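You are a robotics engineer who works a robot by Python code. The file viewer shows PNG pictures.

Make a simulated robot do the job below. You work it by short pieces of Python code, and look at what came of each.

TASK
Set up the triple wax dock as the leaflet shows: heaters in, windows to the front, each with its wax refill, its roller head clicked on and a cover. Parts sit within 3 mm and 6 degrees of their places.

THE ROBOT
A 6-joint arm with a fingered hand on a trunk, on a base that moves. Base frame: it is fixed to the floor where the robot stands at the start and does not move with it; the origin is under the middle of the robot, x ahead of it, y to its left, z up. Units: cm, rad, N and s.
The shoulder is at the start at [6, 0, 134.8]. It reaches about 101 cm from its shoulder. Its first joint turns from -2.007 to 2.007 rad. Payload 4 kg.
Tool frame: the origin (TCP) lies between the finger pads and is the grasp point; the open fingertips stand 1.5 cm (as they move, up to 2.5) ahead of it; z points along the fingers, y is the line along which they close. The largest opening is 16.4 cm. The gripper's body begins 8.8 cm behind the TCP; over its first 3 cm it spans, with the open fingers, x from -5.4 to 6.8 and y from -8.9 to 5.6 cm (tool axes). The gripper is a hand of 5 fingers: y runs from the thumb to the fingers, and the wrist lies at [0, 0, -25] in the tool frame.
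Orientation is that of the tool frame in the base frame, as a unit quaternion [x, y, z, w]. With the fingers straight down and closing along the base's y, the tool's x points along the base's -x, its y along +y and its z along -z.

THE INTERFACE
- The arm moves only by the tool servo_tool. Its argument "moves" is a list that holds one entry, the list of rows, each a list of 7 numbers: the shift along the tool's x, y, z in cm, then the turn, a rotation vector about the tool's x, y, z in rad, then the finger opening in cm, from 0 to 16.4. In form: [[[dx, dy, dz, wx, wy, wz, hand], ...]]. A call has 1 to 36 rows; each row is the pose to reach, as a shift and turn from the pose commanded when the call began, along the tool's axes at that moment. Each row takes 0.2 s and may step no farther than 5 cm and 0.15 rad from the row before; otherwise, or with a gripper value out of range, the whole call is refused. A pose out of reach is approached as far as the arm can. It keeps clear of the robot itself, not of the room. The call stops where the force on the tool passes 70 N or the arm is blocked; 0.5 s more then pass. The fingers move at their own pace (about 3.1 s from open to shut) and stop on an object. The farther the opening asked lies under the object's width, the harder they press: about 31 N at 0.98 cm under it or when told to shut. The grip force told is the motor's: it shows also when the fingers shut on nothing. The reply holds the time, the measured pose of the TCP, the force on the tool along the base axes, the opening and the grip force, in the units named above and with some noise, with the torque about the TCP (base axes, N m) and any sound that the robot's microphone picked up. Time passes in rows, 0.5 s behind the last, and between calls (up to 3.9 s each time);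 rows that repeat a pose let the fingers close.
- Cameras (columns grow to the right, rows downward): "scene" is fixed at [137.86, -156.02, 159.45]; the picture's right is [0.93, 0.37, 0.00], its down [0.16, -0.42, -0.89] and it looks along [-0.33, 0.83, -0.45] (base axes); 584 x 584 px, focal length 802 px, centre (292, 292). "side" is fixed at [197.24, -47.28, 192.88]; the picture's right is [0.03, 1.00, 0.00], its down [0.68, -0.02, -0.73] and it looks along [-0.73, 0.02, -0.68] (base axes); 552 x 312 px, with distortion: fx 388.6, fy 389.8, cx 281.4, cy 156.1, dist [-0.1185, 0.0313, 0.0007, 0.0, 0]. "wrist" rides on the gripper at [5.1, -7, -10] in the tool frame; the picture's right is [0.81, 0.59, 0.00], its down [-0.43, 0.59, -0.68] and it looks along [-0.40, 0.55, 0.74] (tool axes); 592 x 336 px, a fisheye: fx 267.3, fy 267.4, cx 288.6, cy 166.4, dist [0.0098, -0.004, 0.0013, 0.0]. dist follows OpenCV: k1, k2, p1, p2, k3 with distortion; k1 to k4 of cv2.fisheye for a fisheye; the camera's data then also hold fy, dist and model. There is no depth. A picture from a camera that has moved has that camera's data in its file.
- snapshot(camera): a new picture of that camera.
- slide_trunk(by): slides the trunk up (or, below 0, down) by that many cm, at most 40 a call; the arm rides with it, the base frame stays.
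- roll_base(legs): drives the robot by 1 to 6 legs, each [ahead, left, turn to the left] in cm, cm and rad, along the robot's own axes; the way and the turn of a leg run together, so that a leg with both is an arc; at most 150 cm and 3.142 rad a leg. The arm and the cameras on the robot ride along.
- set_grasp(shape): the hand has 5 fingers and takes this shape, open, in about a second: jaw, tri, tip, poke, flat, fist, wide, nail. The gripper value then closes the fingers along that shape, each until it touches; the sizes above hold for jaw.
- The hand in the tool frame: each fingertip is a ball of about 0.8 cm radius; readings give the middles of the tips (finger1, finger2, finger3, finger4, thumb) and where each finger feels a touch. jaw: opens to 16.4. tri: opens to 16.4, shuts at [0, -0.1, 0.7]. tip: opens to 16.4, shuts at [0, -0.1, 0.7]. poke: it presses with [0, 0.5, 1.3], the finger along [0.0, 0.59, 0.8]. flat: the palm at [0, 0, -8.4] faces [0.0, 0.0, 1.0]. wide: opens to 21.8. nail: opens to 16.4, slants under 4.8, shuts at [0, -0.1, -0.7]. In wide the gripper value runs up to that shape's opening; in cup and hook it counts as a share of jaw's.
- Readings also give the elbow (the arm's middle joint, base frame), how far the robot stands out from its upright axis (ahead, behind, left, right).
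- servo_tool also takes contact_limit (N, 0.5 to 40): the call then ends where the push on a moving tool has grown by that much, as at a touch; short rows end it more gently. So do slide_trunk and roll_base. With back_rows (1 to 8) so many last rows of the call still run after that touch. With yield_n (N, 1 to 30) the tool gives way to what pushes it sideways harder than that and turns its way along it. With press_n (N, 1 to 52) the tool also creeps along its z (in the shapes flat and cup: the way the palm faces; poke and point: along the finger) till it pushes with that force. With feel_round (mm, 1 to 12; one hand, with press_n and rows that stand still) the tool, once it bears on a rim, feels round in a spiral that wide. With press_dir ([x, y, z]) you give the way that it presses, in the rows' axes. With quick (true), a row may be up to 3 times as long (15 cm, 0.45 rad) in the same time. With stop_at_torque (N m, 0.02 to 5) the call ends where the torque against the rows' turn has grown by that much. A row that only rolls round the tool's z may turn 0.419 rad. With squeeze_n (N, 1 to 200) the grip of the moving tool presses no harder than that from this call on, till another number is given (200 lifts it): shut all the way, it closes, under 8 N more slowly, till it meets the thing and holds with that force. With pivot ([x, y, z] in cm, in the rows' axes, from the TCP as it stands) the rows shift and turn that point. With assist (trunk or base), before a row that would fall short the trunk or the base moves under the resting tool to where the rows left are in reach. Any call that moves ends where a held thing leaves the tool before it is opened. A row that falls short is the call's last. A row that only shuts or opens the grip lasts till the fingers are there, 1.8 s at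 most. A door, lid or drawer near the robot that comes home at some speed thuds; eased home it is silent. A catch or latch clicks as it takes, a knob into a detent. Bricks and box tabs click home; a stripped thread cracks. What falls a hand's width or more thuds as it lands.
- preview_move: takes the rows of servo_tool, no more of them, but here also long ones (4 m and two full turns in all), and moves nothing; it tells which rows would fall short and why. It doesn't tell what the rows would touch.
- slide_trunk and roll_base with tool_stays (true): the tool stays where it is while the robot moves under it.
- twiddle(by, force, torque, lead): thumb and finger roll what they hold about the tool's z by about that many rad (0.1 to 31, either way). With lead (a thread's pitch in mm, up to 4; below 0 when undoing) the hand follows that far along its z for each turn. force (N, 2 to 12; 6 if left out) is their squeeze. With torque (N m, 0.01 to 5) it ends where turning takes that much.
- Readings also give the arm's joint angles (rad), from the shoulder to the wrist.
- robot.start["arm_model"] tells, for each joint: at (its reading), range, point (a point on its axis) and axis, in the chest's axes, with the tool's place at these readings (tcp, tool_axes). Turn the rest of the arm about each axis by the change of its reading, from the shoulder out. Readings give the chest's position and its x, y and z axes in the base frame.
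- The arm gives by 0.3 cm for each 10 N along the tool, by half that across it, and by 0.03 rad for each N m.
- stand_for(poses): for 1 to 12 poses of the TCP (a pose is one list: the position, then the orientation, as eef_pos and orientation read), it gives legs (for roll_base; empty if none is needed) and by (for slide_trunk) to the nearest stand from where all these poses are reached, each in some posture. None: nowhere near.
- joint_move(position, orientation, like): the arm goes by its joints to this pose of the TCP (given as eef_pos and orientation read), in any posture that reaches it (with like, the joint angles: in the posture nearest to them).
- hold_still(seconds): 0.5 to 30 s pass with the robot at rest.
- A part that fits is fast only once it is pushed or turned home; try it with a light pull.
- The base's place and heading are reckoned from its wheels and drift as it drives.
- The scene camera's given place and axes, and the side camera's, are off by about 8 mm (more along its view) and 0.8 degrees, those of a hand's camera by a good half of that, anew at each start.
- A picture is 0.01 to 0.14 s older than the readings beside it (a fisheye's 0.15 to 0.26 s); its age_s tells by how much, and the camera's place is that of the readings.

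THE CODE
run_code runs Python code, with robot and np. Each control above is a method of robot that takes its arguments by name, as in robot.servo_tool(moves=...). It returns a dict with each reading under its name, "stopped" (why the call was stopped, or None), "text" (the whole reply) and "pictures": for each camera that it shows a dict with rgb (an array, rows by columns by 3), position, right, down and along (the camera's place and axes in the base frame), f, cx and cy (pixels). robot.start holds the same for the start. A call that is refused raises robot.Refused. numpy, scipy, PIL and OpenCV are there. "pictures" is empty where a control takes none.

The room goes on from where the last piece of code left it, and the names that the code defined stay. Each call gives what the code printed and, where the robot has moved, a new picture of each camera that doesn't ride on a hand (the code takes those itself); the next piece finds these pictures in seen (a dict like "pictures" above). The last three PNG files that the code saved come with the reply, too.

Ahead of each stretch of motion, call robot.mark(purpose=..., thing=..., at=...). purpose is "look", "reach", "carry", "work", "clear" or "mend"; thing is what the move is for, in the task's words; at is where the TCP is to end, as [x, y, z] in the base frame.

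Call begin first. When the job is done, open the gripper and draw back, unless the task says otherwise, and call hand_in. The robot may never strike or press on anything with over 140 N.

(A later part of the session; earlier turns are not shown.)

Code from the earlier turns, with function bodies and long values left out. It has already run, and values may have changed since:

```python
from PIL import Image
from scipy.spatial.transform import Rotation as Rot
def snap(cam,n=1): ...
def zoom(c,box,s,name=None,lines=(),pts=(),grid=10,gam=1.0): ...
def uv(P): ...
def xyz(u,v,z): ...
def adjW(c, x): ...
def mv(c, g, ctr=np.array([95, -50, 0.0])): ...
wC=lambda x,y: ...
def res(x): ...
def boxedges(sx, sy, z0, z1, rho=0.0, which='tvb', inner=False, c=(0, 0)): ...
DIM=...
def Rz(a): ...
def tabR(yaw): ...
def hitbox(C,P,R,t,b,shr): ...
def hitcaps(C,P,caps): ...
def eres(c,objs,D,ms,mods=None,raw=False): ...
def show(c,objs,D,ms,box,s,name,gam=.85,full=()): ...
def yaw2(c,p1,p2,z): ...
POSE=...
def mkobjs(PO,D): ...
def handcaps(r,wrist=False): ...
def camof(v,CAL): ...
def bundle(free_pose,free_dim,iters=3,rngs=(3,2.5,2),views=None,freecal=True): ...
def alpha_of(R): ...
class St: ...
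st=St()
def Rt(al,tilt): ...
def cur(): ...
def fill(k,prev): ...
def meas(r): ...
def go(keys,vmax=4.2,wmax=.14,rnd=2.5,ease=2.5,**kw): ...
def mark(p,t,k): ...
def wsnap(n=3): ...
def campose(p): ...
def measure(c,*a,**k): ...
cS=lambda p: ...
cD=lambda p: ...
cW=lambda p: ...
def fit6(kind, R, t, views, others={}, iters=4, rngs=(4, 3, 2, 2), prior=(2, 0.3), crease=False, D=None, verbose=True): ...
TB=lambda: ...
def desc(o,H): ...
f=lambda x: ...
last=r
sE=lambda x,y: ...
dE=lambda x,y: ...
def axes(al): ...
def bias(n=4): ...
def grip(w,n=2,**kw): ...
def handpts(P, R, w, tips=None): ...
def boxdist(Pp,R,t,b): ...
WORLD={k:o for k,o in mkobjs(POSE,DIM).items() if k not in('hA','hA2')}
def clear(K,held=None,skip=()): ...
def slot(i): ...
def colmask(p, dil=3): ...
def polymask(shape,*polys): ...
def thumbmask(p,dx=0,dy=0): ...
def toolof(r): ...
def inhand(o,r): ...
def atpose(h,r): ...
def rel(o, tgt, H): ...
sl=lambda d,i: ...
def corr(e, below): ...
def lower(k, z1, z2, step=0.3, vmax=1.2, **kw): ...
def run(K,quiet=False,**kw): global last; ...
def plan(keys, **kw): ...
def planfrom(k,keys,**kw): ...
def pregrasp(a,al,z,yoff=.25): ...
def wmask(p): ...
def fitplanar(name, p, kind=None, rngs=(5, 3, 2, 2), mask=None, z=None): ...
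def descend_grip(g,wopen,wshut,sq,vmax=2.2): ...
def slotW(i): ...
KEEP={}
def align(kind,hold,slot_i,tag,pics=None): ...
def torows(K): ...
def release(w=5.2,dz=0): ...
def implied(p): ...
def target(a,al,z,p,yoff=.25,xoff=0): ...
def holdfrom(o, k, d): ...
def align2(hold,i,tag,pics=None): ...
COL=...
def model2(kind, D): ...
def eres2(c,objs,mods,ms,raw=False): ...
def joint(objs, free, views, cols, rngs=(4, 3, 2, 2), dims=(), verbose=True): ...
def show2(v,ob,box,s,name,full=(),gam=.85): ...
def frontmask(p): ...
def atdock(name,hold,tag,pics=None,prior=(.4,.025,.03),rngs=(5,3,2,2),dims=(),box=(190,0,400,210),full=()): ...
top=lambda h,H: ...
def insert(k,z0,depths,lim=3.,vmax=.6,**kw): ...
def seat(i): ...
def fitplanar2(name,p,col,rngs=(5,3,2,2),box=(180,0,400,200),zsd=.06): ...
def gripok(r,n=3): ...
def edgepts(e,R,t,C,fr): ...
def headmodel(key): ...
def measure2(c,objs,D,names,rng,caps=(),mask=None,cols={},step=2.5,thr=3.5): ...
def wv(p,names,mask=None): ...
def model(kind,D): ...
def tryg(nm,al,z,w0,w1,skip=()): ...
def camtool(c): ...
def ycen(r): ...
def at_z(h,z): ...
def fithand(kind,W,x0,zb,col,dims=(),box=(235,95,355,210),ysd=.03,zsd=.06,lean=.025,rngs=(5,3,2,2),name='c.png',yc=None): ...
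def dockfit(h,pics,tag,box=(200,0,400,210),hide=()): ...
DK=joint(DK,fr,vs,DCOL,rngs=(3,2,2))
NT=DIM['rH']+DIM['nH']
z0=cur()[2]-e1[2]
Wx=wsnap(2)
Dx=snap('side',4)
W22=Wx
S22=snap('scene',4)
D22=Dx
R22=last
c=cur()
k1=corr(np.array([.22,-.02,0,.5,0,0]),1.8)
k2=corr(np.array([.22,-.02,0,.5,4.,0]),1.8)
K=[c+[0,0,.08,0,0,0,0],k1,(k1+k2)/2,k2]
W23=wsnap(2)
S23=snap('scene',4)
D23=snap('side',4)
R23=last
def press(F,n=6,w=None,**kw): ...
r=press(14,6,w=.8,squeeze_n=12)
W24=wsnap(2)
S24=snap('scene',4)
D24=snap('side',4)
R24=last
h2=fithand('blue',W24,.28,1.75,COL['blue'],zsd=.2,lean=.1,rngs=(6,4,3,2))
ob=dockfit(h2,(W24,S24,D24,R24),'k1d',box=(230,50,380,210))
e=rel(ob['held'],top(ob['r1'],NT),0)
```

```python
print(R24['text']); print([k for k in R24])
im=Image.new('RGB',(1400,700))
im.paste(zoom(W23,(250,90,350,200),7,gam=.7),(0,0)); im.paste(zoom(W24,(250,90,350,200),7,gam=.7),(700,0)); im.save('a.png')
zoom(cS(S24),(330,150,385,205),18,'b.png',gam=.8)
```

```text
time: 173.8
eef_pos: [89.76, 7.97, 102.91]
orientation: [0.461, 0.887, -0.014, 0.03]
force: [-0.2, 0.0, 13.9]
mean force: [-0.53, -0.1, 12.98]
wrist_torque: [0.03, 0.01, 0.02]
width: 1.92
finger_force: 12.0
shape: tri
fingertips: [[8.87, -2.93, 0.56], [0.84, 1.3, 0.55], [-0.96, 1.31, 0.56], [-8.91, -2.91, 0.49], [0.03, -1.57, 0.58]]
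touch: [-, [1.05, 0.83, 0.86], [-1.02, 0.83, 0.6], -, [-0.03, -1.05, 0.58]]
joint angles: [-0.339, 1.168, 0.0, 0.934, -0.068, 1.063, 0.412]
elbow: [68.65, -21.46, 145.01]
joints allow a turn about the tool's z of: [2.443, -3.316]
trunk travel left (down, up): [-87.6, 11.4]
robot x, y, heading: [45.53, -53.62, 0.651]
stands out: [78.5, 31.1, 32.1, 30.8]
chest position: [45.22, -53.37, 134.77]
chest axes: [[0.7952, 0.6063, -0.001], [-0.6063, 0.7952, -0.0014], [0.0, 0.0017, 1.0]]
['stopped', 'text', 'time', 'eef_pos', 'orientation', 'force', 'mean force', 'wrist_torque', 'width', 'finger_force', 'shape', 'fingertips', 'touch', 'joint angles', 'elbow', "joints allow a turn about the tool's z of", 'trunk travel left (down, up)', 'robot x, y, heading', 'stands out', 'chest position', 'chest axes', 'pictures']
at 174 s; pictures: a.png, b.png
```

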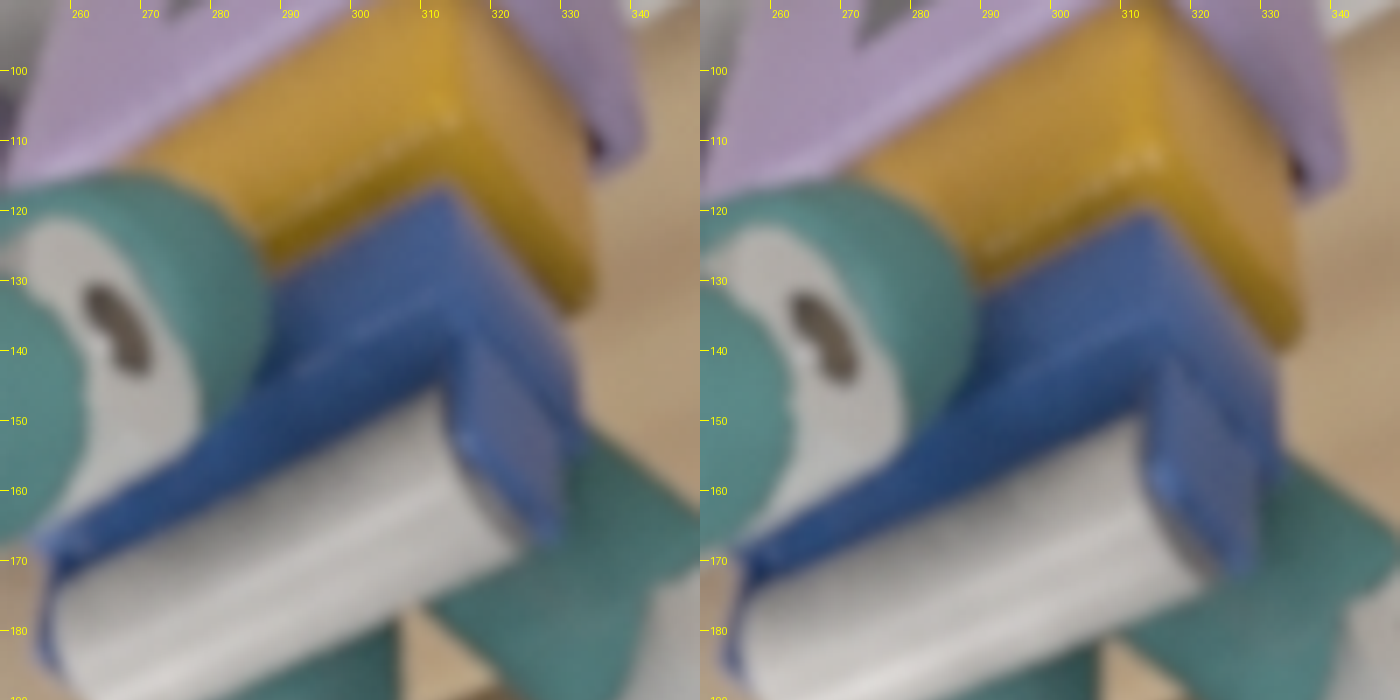

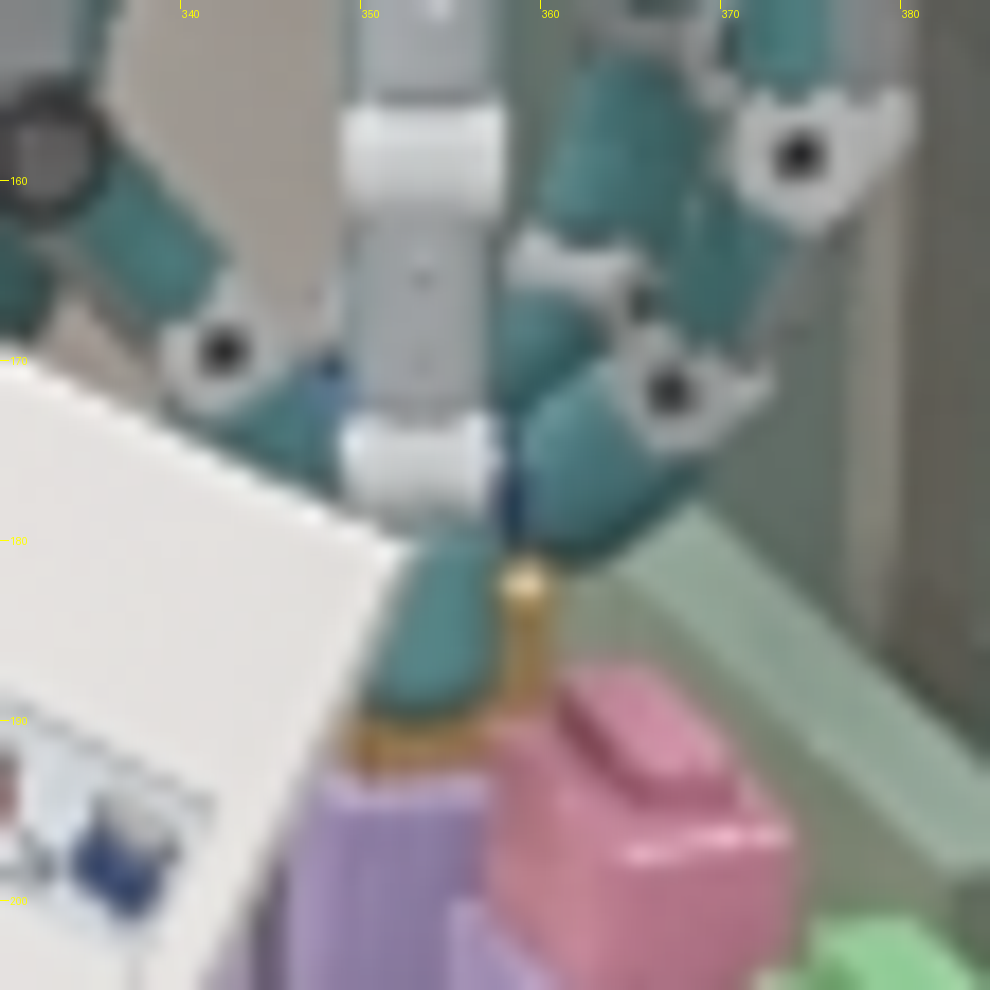

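```python
def heard(r): return [l for l in r['text'].split('\n') if not l.startswith(('chest','joint','elbow','trunk','robot','stands','shape','orient','wrist','time','eef','force','mean','width','finger','touch'))]
c=cur(); k0=c.copy(); k0[2]+=.45; k0[4]=3.0
k1=np.array([46.56,77.13,105.9,-.4,3.0,0,0]); k2=k1.copy(); k2[4]=0
K=np.vstack([k0,k0,planfrom(k0,[k1],vmax=1.2,ease=1.5),k2,k2])
mark('work','blue roller head',(k1[0],k1[1],105)); r=run(K,squeeze_n=12); print(r['fingertips'],heard(r))
W25=wsnap(2); S25=snap('scene',4); D25=snap('side',4); R25=last
zoom(W25,(230,50,380,210),7,'a.png',gam=.75); zoom(cS(S25),(325,140,385,205),14,'b.png',gam=.8); zoom(cD(D25),(385,105,445,165),12,'c.png')
```

```text
n 9 cmd [ 46.56  77.13 105.9   -0.4    0.     0.     0.  ] 
   got [ 46.7   76.85 105.6   -0.3    0.    -0.1   -0.05] F [ 0.4 -0.3  1.4] Tq [-0.02  0.03 -0.03] grip 4.7 stop: None ['mean force: [0.44, 0.15, 1.34]']
[[10.87, -3.59, -0.81], [0.59, 0.51, 0.97], [-0.74, 0.52, 0.78], [-10.99, -3.57, -0.89], [-0.01, -0.66, 0.58]] []
at 177 s; pictures: scene, side, a.png, b.png, c.png
```

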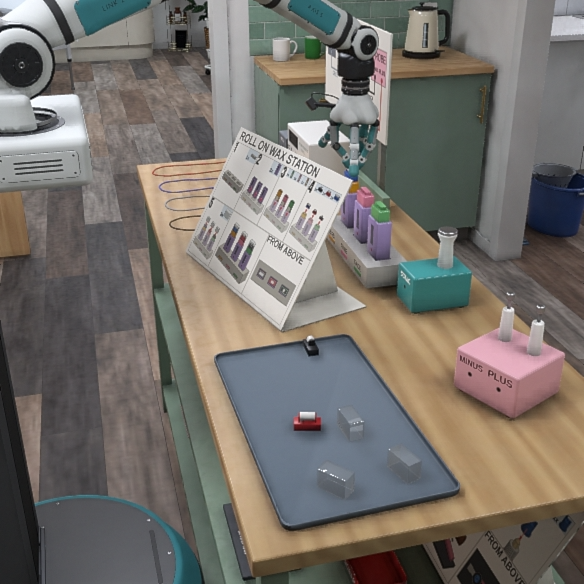

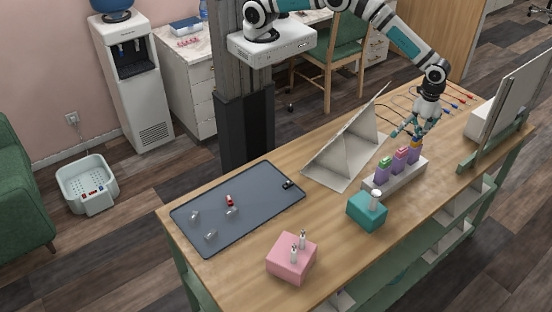

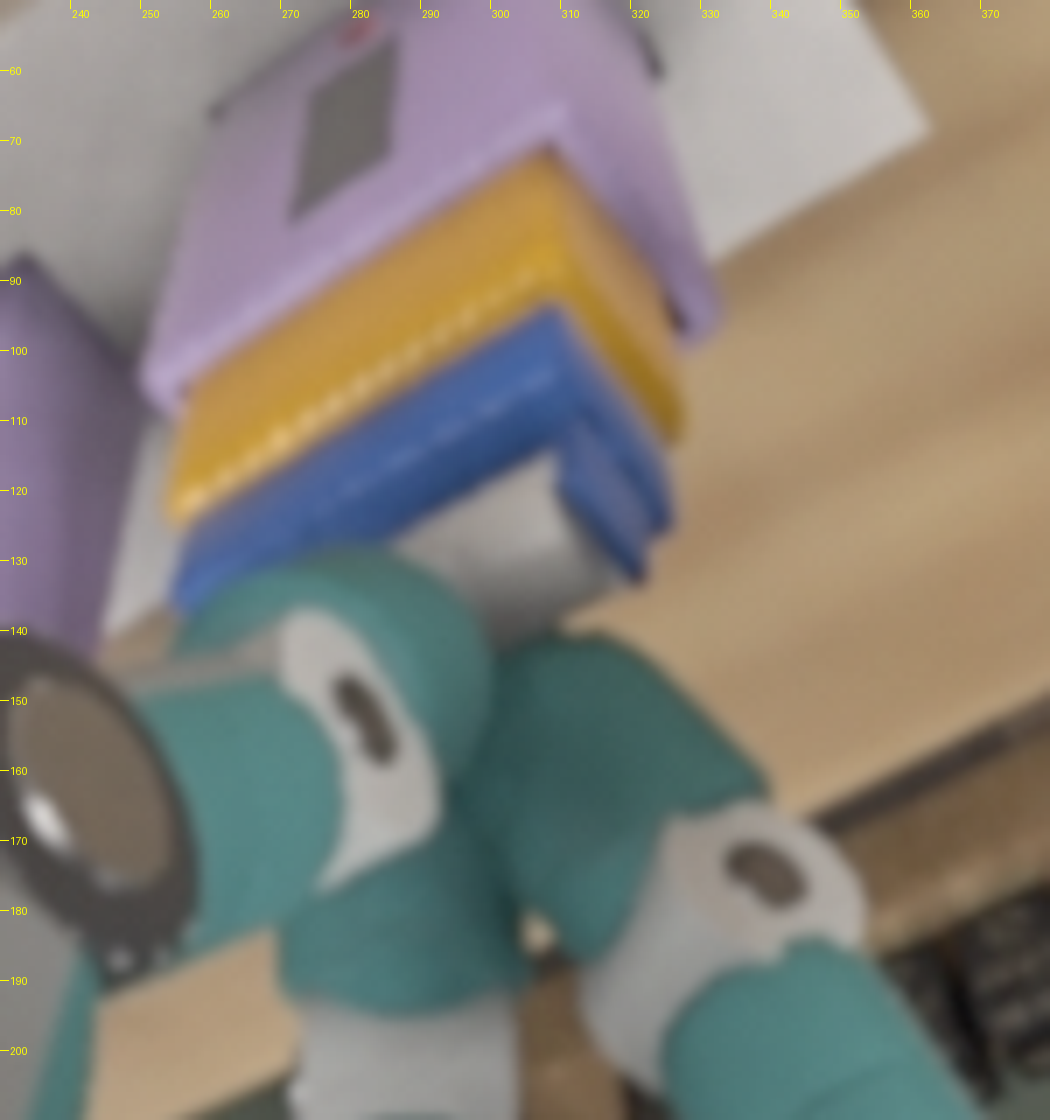

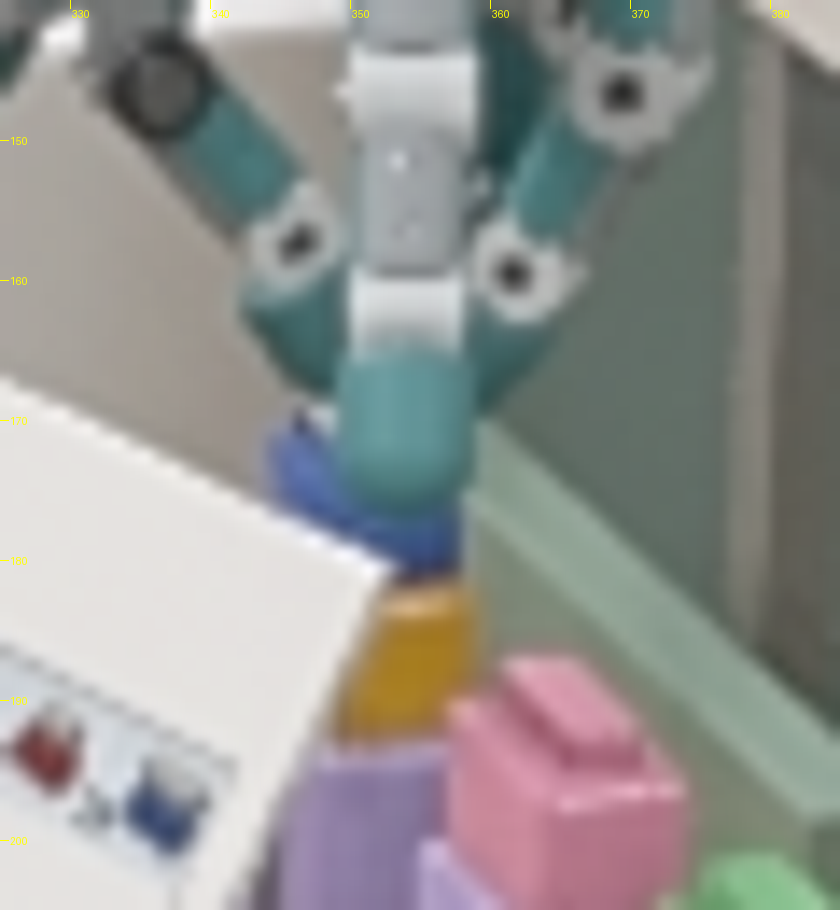

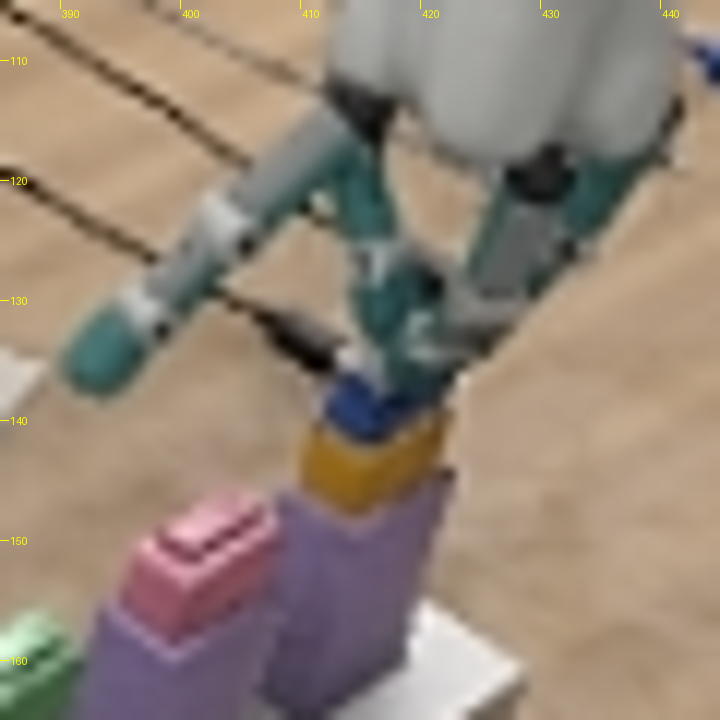

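```python
import inspect
print(cur())
print(last['text'] if isinstance(last,dict) else last)
S=snap('scene',3);D=snap('side',3);W=wsnap(3)
zoom(cS(S),(320,130,420,290),6,'a.png');zoom(cD(D),(365,105,445,195),9,'b.png');zoom(cW(W),(200,40,400,230),5,'c.png')
```

```text
[ 46.56  77.13 105.9   -0.4    0.     0.     0.  ]
time: 177.4
eef_pos: [89.59, 7.85, 105.6]
orientation: [0.454, 0.891, -0.001, 0.0]
force: [0.0, -0.5, 1.4]
mean force: [0.44, 0.15, 1.34]
wrist_torque: [0.01, 0.03, -0.03]
width: 0.0
finger_force: 4.7
shape: tri
fingertips: [[10.87, -3.59, -0.81], [0.59, 0.51, 0.97], [-0.74, 0.52, 0.78], [-10.99, -3.57, -0.89], [-0.01, -0.66, 0.58]]
joint angles: [-0.318, 1.084, 0.0, 1.012, 0.0, 1.042, 0.34]
elbow: [68.71, -22.75, 147.92]
joints allow a turn about the tool's z of: [2.618, -3.316]
trunk travel left (down, up): [-87.6, 11.4]
robot x, y, heading: [45.53, -53.62, 0.651]
stands out: [78.3, 31.1, 34.4, 30.8]
chest position: [45.42, -53.31, 134.75]
chest axes: [[0.7952, 0.6063, -0.0023], [-0.6063, 0.7952, -0.0017], [0.0008, 0.0027, 1.0]]
at 177 s; pictures: a.png, b.png, c.png
```

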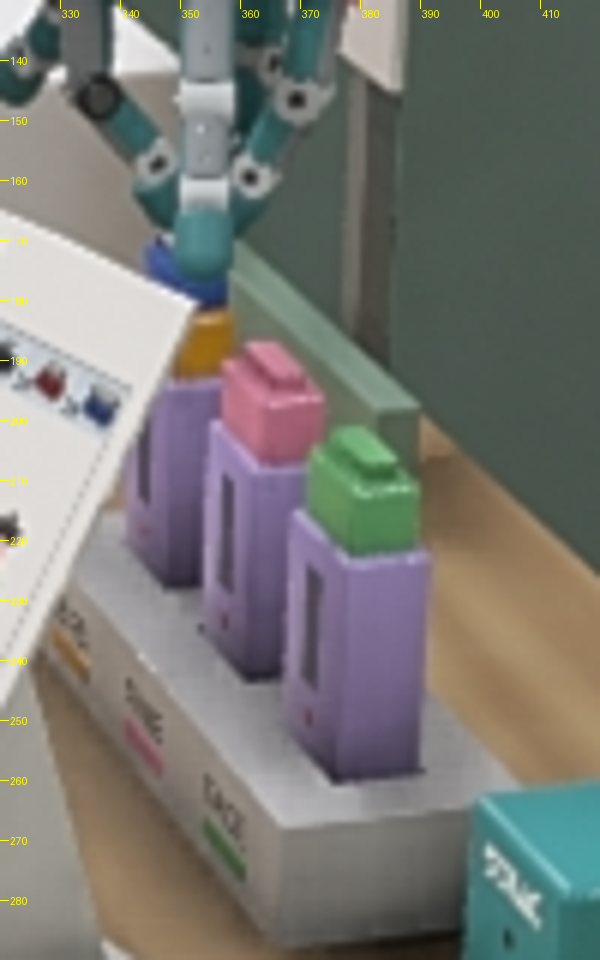

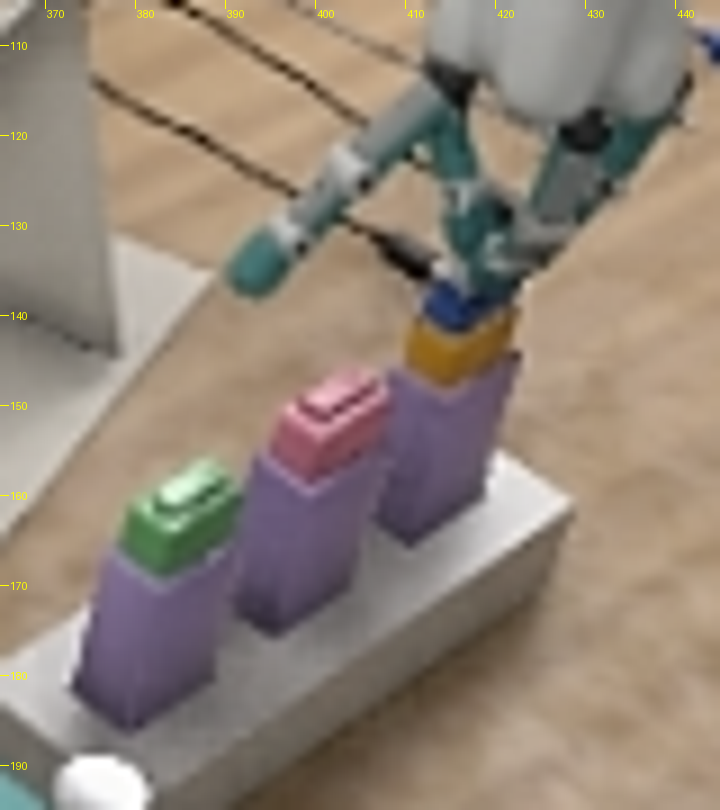

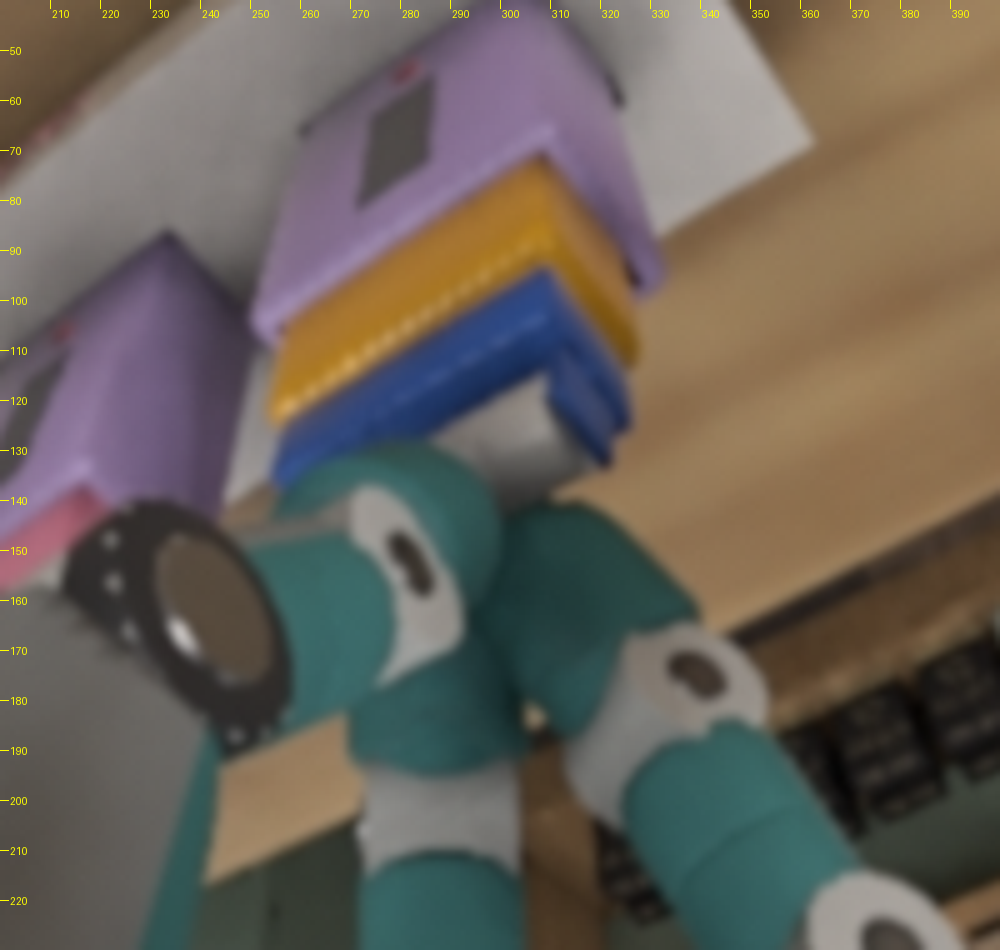

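```python
k=cur(); mark('work','blue roller head',(k[0],k[1],105.0))
r=press(24,8,squeeze_n=20)
print(r['text'])
W=wsnap(3); zoom(cW(W),(200,40,400,230),5,'c.png')
```

```text
n 8 cmd [ 46.56  77.13 104.56  -0.4    0.     0.     0.  ] 
   got [ 46.59  77.22 105.38  -0.19   0.     0.26   0.  ] F [ 0.2  1.1 23.9] Tq [-0.05 -0.05  0.02] grip 4.8 stop: None ['mean force: [1.38, 0.86, 18.79]', 'touch: [-, -, [-0.4, 0.08, 1.2], -, [-0.06, -0.6, 1.34]]', 'heard: snap']
['force: [1.0, 0.5, 23.9]', 'mean force: [1.38, 0.86, 18.79]', 'width: 0.0', 'finger_force: 4.8', 'fingertips: [[10.65, -3.39, -0.48], [0.66, 0.4, 1.08], [-0.63, 0.38, 1.08], [-10.53, -3.33, -0.49], [0.02, -0.6, 0.66]]', 'touch: [-, -, [-0.4, 0.08, 1.2], -, [-0.06, -0.6, 1.34]]', 'heard: snap']
time: 179.1
eef_pos: [89.82, 8.16, 105.38]
orientation: [0.453, 0.891, 0.002, 0.001]
force: [1.0, 0.5, 23.9]
mean force: [1.38, 0.86, 18.79]
wrist_torque: [-0.07, 0.01, 0.02]
width: 0.0
finger_force: 4.8
shape: tri
fingertips: [[10.65, -3.39, -0.48], [0.66, 0.4, 1.08], [-0.63, 0.38, 1.08], [-10.53, -3.33, -0.49], [0.02, -0.6, 0.66]]
touch: [-, -, [-0.4, 0.08, 1.2], -, [-0.06, -0.6, 1.34]]
joint angles: [-0.318, 1.103, 0.0, 0.988, 0.0, 1.044, 0.342]
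elbow: [69.02, -22.65, 147.17]
joints allow a turn about the tool's z of: [2.618, -3.316]
trunk travel left (down, up): [-87.6, 11.4]
robot x, y, heading: [45.53, -53.61, 0.651]
stands out: [78.5, 31.1, 34.1, 30.8]
chest position: [45.23, -53.6, 134.63]
chest axes: [[0.7952, 0.6064, -0.0004], [-0.6064, 0.7952, -0.001], [-0.0003, 0.0011, 1.0]]
heard: snap
at 179 s; pictures: scene, side, c.png
```

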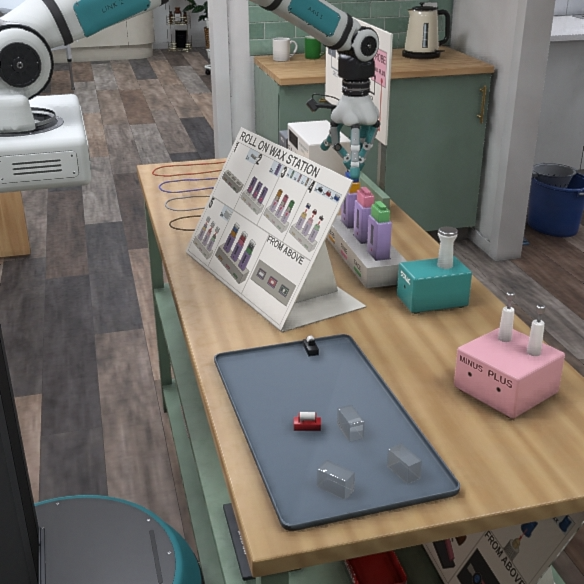

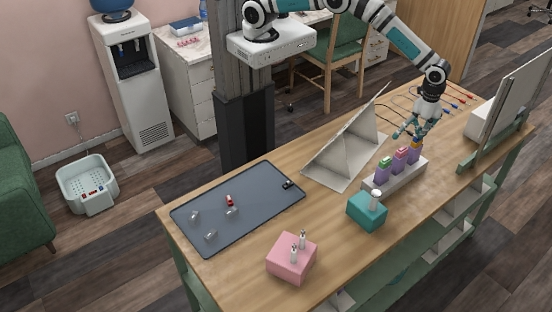

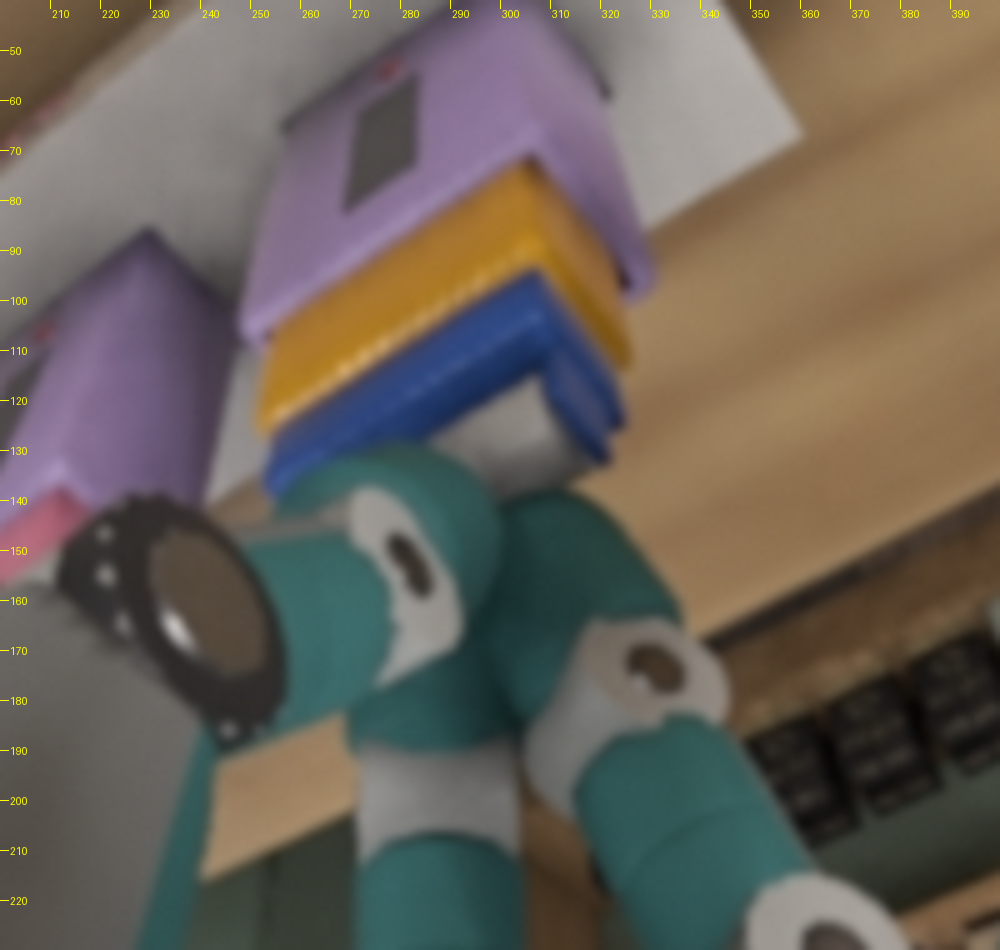

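```python
print(NT, WORLD['red'][0], WORLD['black'][0], uv(WORLD['r1'][2]), uv(DK['r1'][2]))
for Dd in (WORLD,DK):
    o=top(Dd['r1'],DIM['rH']); Dd['k1']=('blue',o[1],o[2]); print(uv(o[2]))
g=pregrasp(POSE['red'],-106.5,94.5,.17); print(g)
k=cur()
keys=[[k[0],k[1],110.5,0,0,0,0],[58,77.3,114.5,0,1.5,0,0],[70,77.3,115.6,0,3.4,0,0],[88,75,115.8,-10,3.4,0,0],[106,55,106,-90,3.4,0,0],[g[0],g[1],98,-106.5,3.4,0,0],np.r_[g,3.4,0,0]]
K=plan(keys); print(len(K)); clear(K[2:]); 
print(robot.preview_move(moves=[torows(K[:36])])['text'])
tryg('red',-106.5,88.0,3.4,1.7)
```

```text
12.83237809743343 red black [46.55 76.95 88.7 ] [46.796 76.473 88.951]
[ 46.55   76.95  100.832]
[ 46.779  76.455 101.084]
[ 111.905   48.211   94.5   -106.5  ]
28
clearance {('hand', 'r1'): (2.0, [47.0, 77.0, 105.0]), ('hand', 'r1+'): (1.3, [47.0, 77.0, 105.0]), ('hand', 'r2'): (2.3, [47.0, 77.0, 105.0]), ('hand', 'r2+'): (2.1, [47.0, 77.0, 105.0]), ('hand', 'k1'): (0.7, [47.0, 77.0, 105.0]), ('hand', 'k1+'): (-0.5, [47.0, 77.0, 105.0])}
every row is in reach
fingertips at the last pose, as now bent (base frame): [[113.8, -55.0, 94.6], [105.7, -62.0, 93.1], [104.6, -62.4, 93.1], [94.0, -62.2, 94.6], [104.8, -61.2, 93.5]]
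red -106 clearance {('hand', 'cov3'): (1.5, [112.0, 48.0, 88.0])}
at 179 s; pictures: scene, side
```

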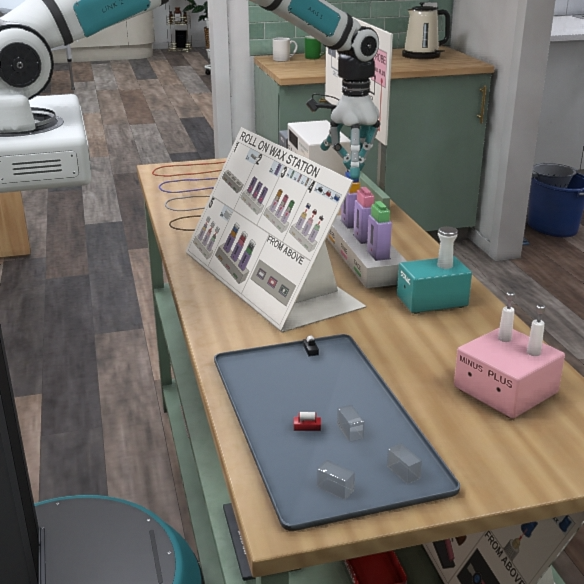

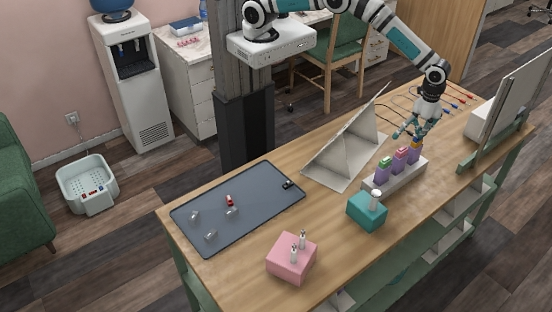

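```python
THING='red roller head'
mark('reach',THING,(g[0],g[1],88.0))
r=run(np.vstack([K,K[-1]]))
W=wsnap(3)
a=fitplanar2('red',W,COL['red']); print(a)
print('implied-cmd',(meas(implied(W))-cur())[:4].round(2),'meas-cmd',(meas(r)-cur())[:4].round(2))
```

```text
n 29 cmd [ 111.91   48.21   94.5  -106.5     3.4     0.      0.  ] 
   got [ 111.95   48.34   94.12 -106.37    3.46   -0.1     0.05] F [-0.6 -0.1  0.2] Tq [ 0.02  0.03 -0.01] grip 0.1 stop: None []
res [(47, 0.6)]
  red bottom [111.77  48.08  86.22]   yaw 72.15 lean(u,v) [-0. -0.] sd [0.03 0.04 0.06] [0.  0.  0.7]
shift [-0.04 -0.06  0.03]
[111.769  48.075  72.15   86.215]
implied-cmd [ 0.15 -0.02 -0.36  0.16] meas-cmd [ 0.05  0.13 -0.38  0.13]
at 186 s; pictures: scene, side, a.png
```

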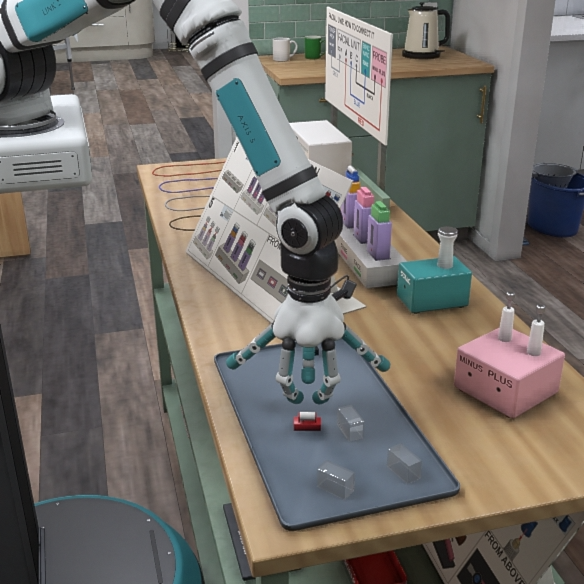

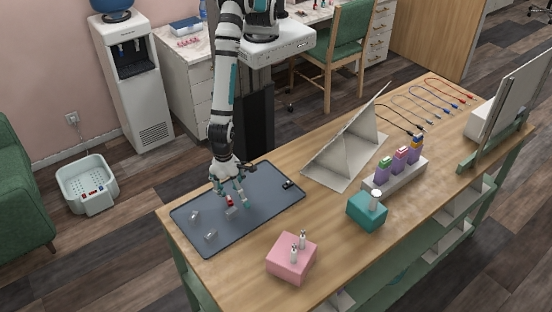

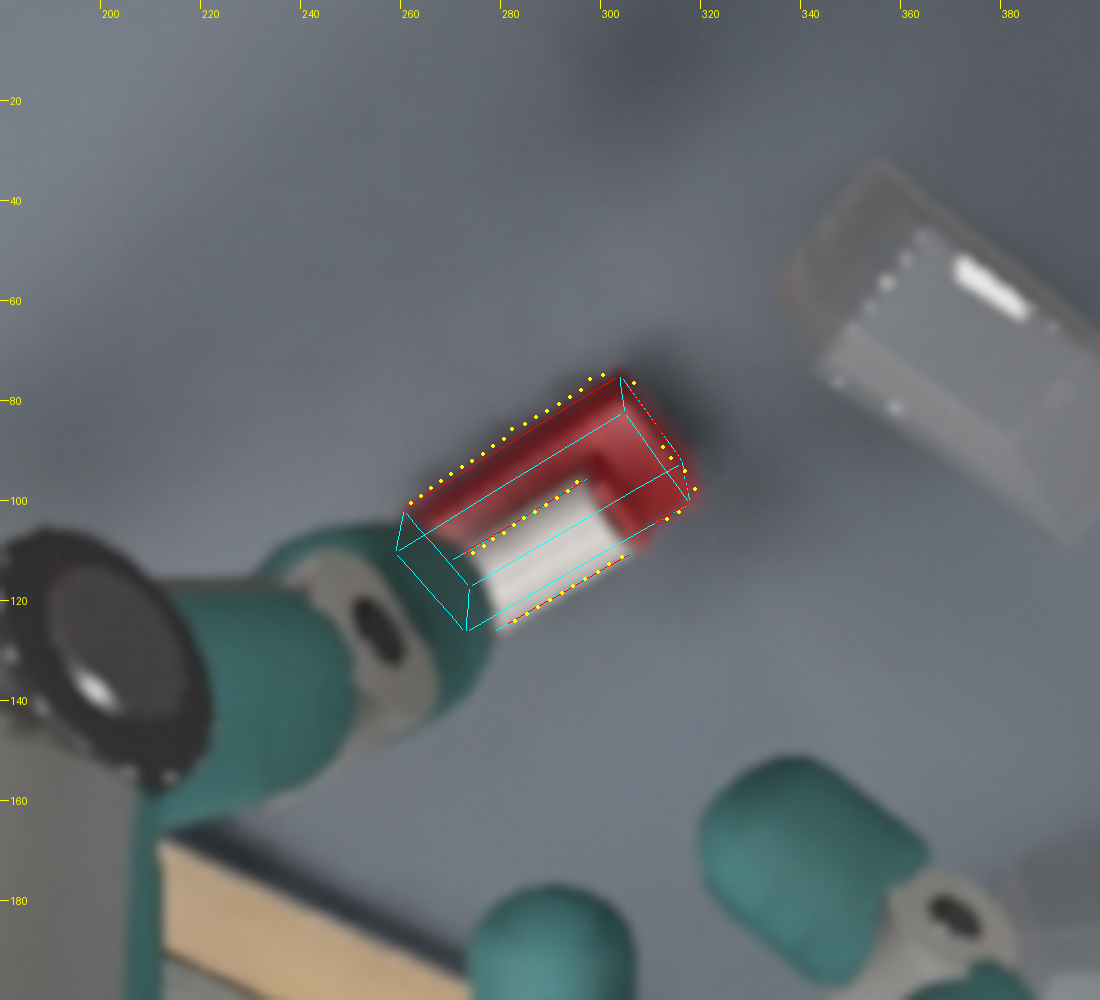

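```python
k=cur(); st.P=xyz(k[0]+.03,k[1]+.14,k[2]-.47)
g,d=target(a,a[2]-180,88.1,W,yoff=.16); print(g)
mark('reach',THING,g)
r=descend_grip(g,3.4,1.2,6)
print(gripok(r), r['fingertips'], r.get('touch'))
W1=wsnap(3); zoom(cW(W1),(200,60,400,230),5,'c.png')
```

```text
implied-cmd [ 0.12 -0.16  0.11  0.16 -3.4  -0.07  0.09]
[ 111.803   48.187   87.99  -108.01 ]
n 9 cmd [ 111.8    48.19   87.99 -108.01    1.2     0.      0.  ] 
   got [ 111.86   47.95   88.12 -107.99    2.24    0.      0.26] F [-0.4  0.5  0.1] Tq [0.03 0.   0.02] grip 6.1 stop: None ['mean force: [-0.16, 0.14, -0.08]', 'touch: [-, [0.98, 0.73, 0.59], [-1.05, 0.82, 0.59], -, [-0.01, -1.06, 0.62]]']
True [[9.95, -3.14, -0.05], [1.04, 1.32, 0.66], [-1.02, 1.46, 0.65], [-10.16, -3.33, -0.1], [0.04, -1.66, 0.52]] [None, [0.98, 0.73, 0.59], [-1.05, 0.82, 0.59], None, [-0.01, -1.06, 0.62]]
at 189 s; pictures: scene, side, c.png
```

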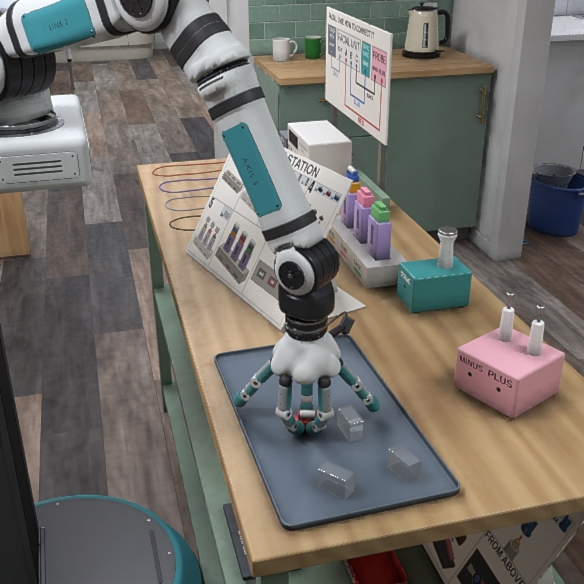

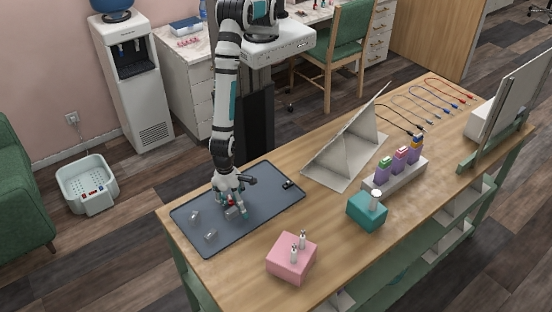

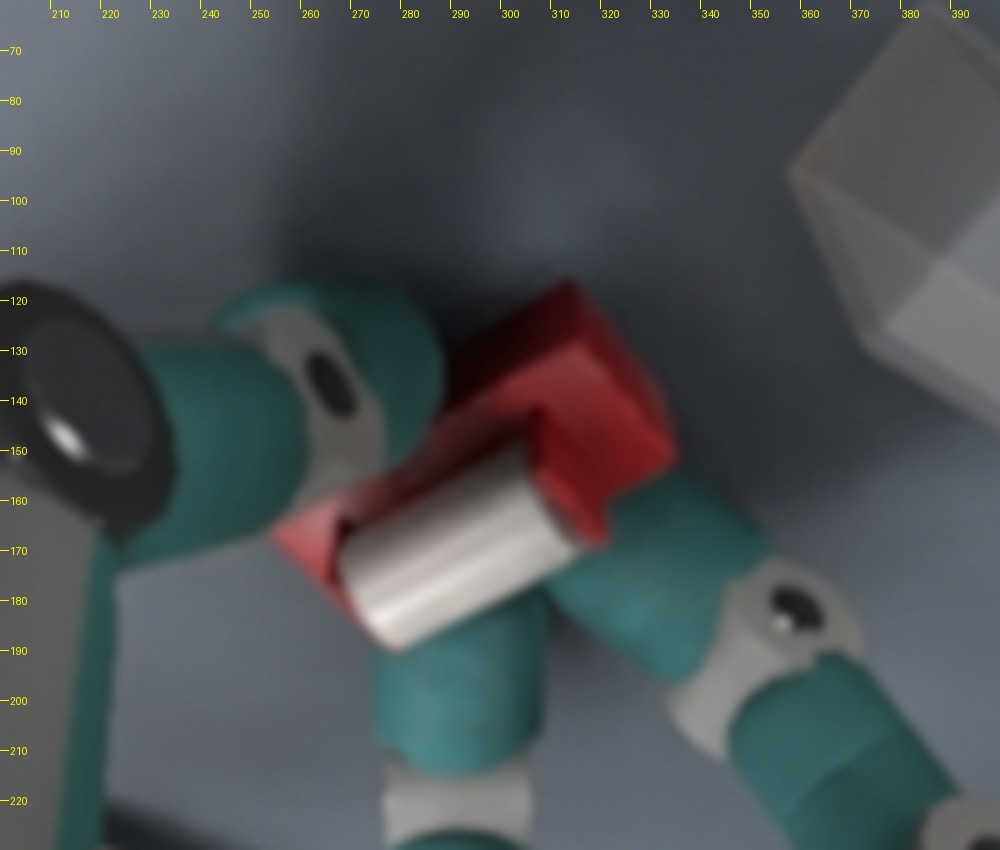

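```python
hR=fithand('red',W1,0,1.85,COL['red'])
print(Rot.from_matrix(hR[1]).as_euler('xyz',degrees=True).round(1), hR[2].round(2))
try: print(KEEP.keys()); 
except Exception as e: print(e)
for t in list(KEEP)[-3:]:
    h=KEEP[t][-1]; print(t,h[0],Rot.from_matrix(h[1]).as_euler('xyz',degrees=True).round(1),h[2].round(2))
```

```text
res [(53, 0.13)]
  o bottom [111.64  47.56  86.29]   yaw -0.27 lean(u,v) [-0.8  -2.97] sd [0.02 0.03 0.03] [1.  0.9 0.9]
in hand [ 0.25 -0.31  1.75] prior y -0.3
[-177.     0.8 -179.7] [ 0.25 -0.31  1.75]
dict_keys(['h2', 'h3', 'r1', 'r1b', 'r2', 'r3', 'k1', 'k1b', 'k1c', 'k1d'])
k1b blue [-179.8   -4.8  178.7] [ 0.28 -0.37  1.79]
k1c blue [178.1  -4.5 178.2] [ 0.27 -0.35  1.84]
k1d blue [179.2  -6.8 178.9] [ 0.25 -0.31  1.69]
at 189 s; pictures: c.png
```

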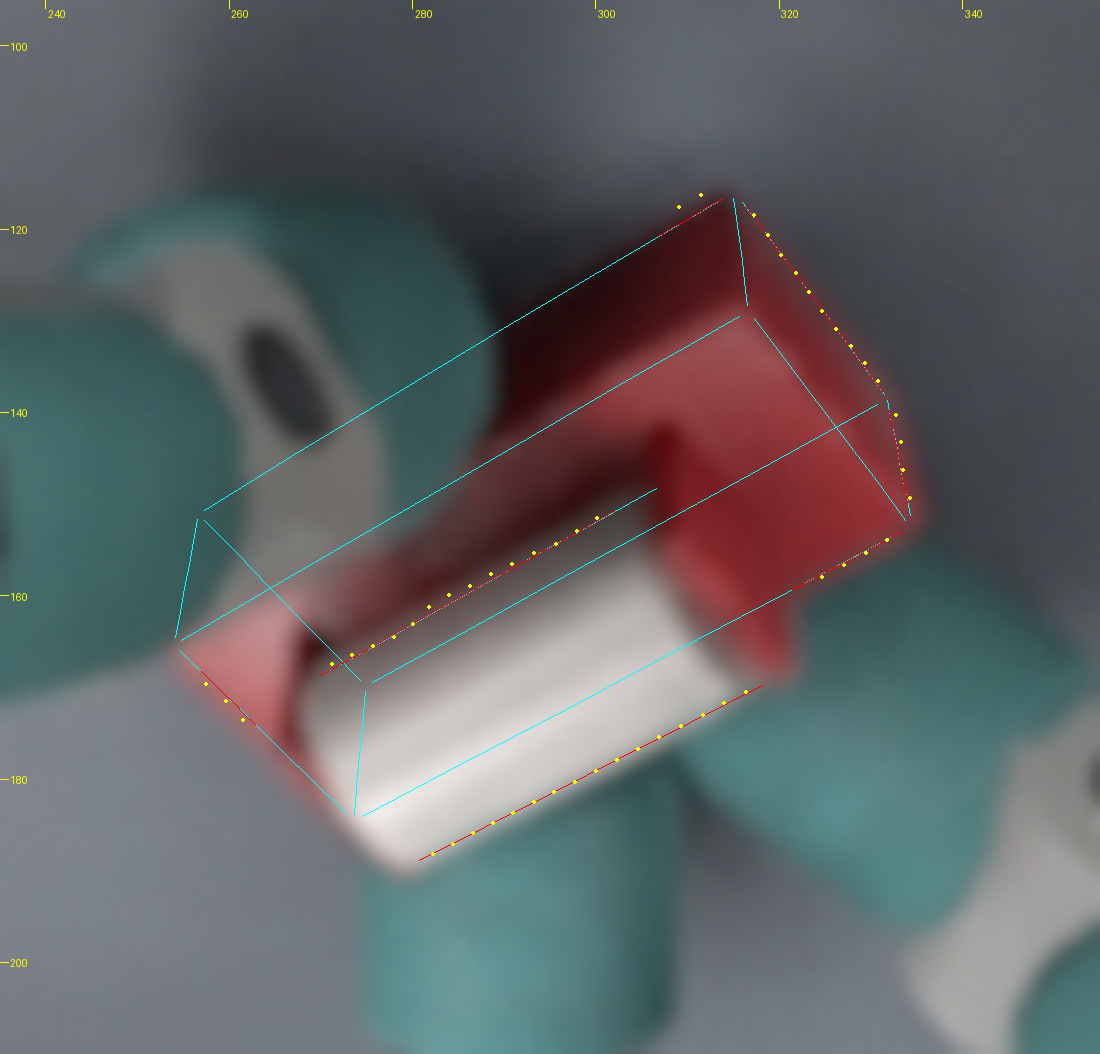

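```python
k=cur(); w=k[4]
hov=np.array([55.5,77.2,104.4,0,w,0,0])
keys=[[k[0],k[1],94,k[3],w,0,0],[104,55,107,-75,w,0,0],[88,74,115.8,-8,w,0,0],[76,77.2,115.6,0,w,0,0],[60,77.2,112,0,w,0,0],[hov[0],hov[1],108,0,w,0,0],hov]
K=plan(keys); print(len(K)); clear(K,held=(3.9,1.72,-.8,1.85),skip=('red',))
pv=robot.preview_move(moves=[torows(K[:36])])['text']; print(pv.split('\n')[0])
assert len(K)<=34 and pv.startswith('every')
mark('carry',THING,hov)
r=run(np.vstack([K,K[-1],K[-1]])); print(gripok(r))
W2=wsnap(3); S2=snap('scene',3); D2=snap('side',3)
hR2=fithand('red',W2,hR[2][0],hR[2][2],COL['red']); print(Rot.from_matrix(hR2[1]).as_euler('xyz',degrees=True).round(1))
ob=dockfit(hR2,(W2,S2,D2,r),'k2'); e=rel(ob['held'],top(ob['r2'],NT),0); print(e.round(2))
```

```text
26
clearance {('hand', 'cov3'): (1.2, [112.0, 48.0, 88.0]), ('part', 'cov3'): (2.4, [112.0, 48.0, 88.0]), ('hand', 'k1+'): (1.2, [56.0, 77.0, 104.0]), ('hand', 'r2+'): (1.2, [56.0, 77.0, 104.0]), ('part', 'r2+'): (1.0, [56.0, 77.0, 104.0]), ('hand', 'k1'): (1.6, [56.0, 77.0, 104.0]), ('hand', 'r2'): (1.8, [56.0, 77.0, 104.0]), ('part', 'r2'): (1.7, [56.0, 77.0, 104.0]), ('hand', 'r1+'): (2.2, [56.0, 77.0, 104.0]), ('hand', 'r3+'): (2.2, [56.0, 77.0, 104.0]), ('hand', 'r1'): (2.5, [56.0, 77.0, 104.0]), ('hand', 'r3'): (2.5, [56.0, 77.0, 104.0])}
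every row is in reach
n 28 cmd [ 55.5  77.2 104.4   0.    1.2   0.    0. ] 
   got [ 55.54  77.06 104.45   0.22   2.21  -0.26   0.25] F [ 0.2  0.8 -0.5] Tq [ 0.   -0.06  0.01] grip 5.8 stop: None ['mean force: [-0.13, 0.08, -0.4]', 'touch: [-, [0.94, 0.82, 0.66], [-0.96, 0.78, 0.66], -, [-0.01, -0.99, 0.61]]']
True
res [(61, 0.26)]
  o bottom [ 55.23  76.65 102.57]   yaw 0.74 lean(u,v) [-0.18 -2.71] sd [0.02 0.02 0.04] [1.  0.9 0.9]
in hand [ 0.24 -0.32  1.74] prior y -0.29
[-177.3    0.2  179.3]
tool [ 55.56  76.8  104.46   0.2 ] cmd [ 55.5  77.2 104.4   0. ]
[-0.38 -0.06  1.    1.49  0.02 -2.44]
at 195 s; pictures: scene, side, c.png, a.png, b.png
```

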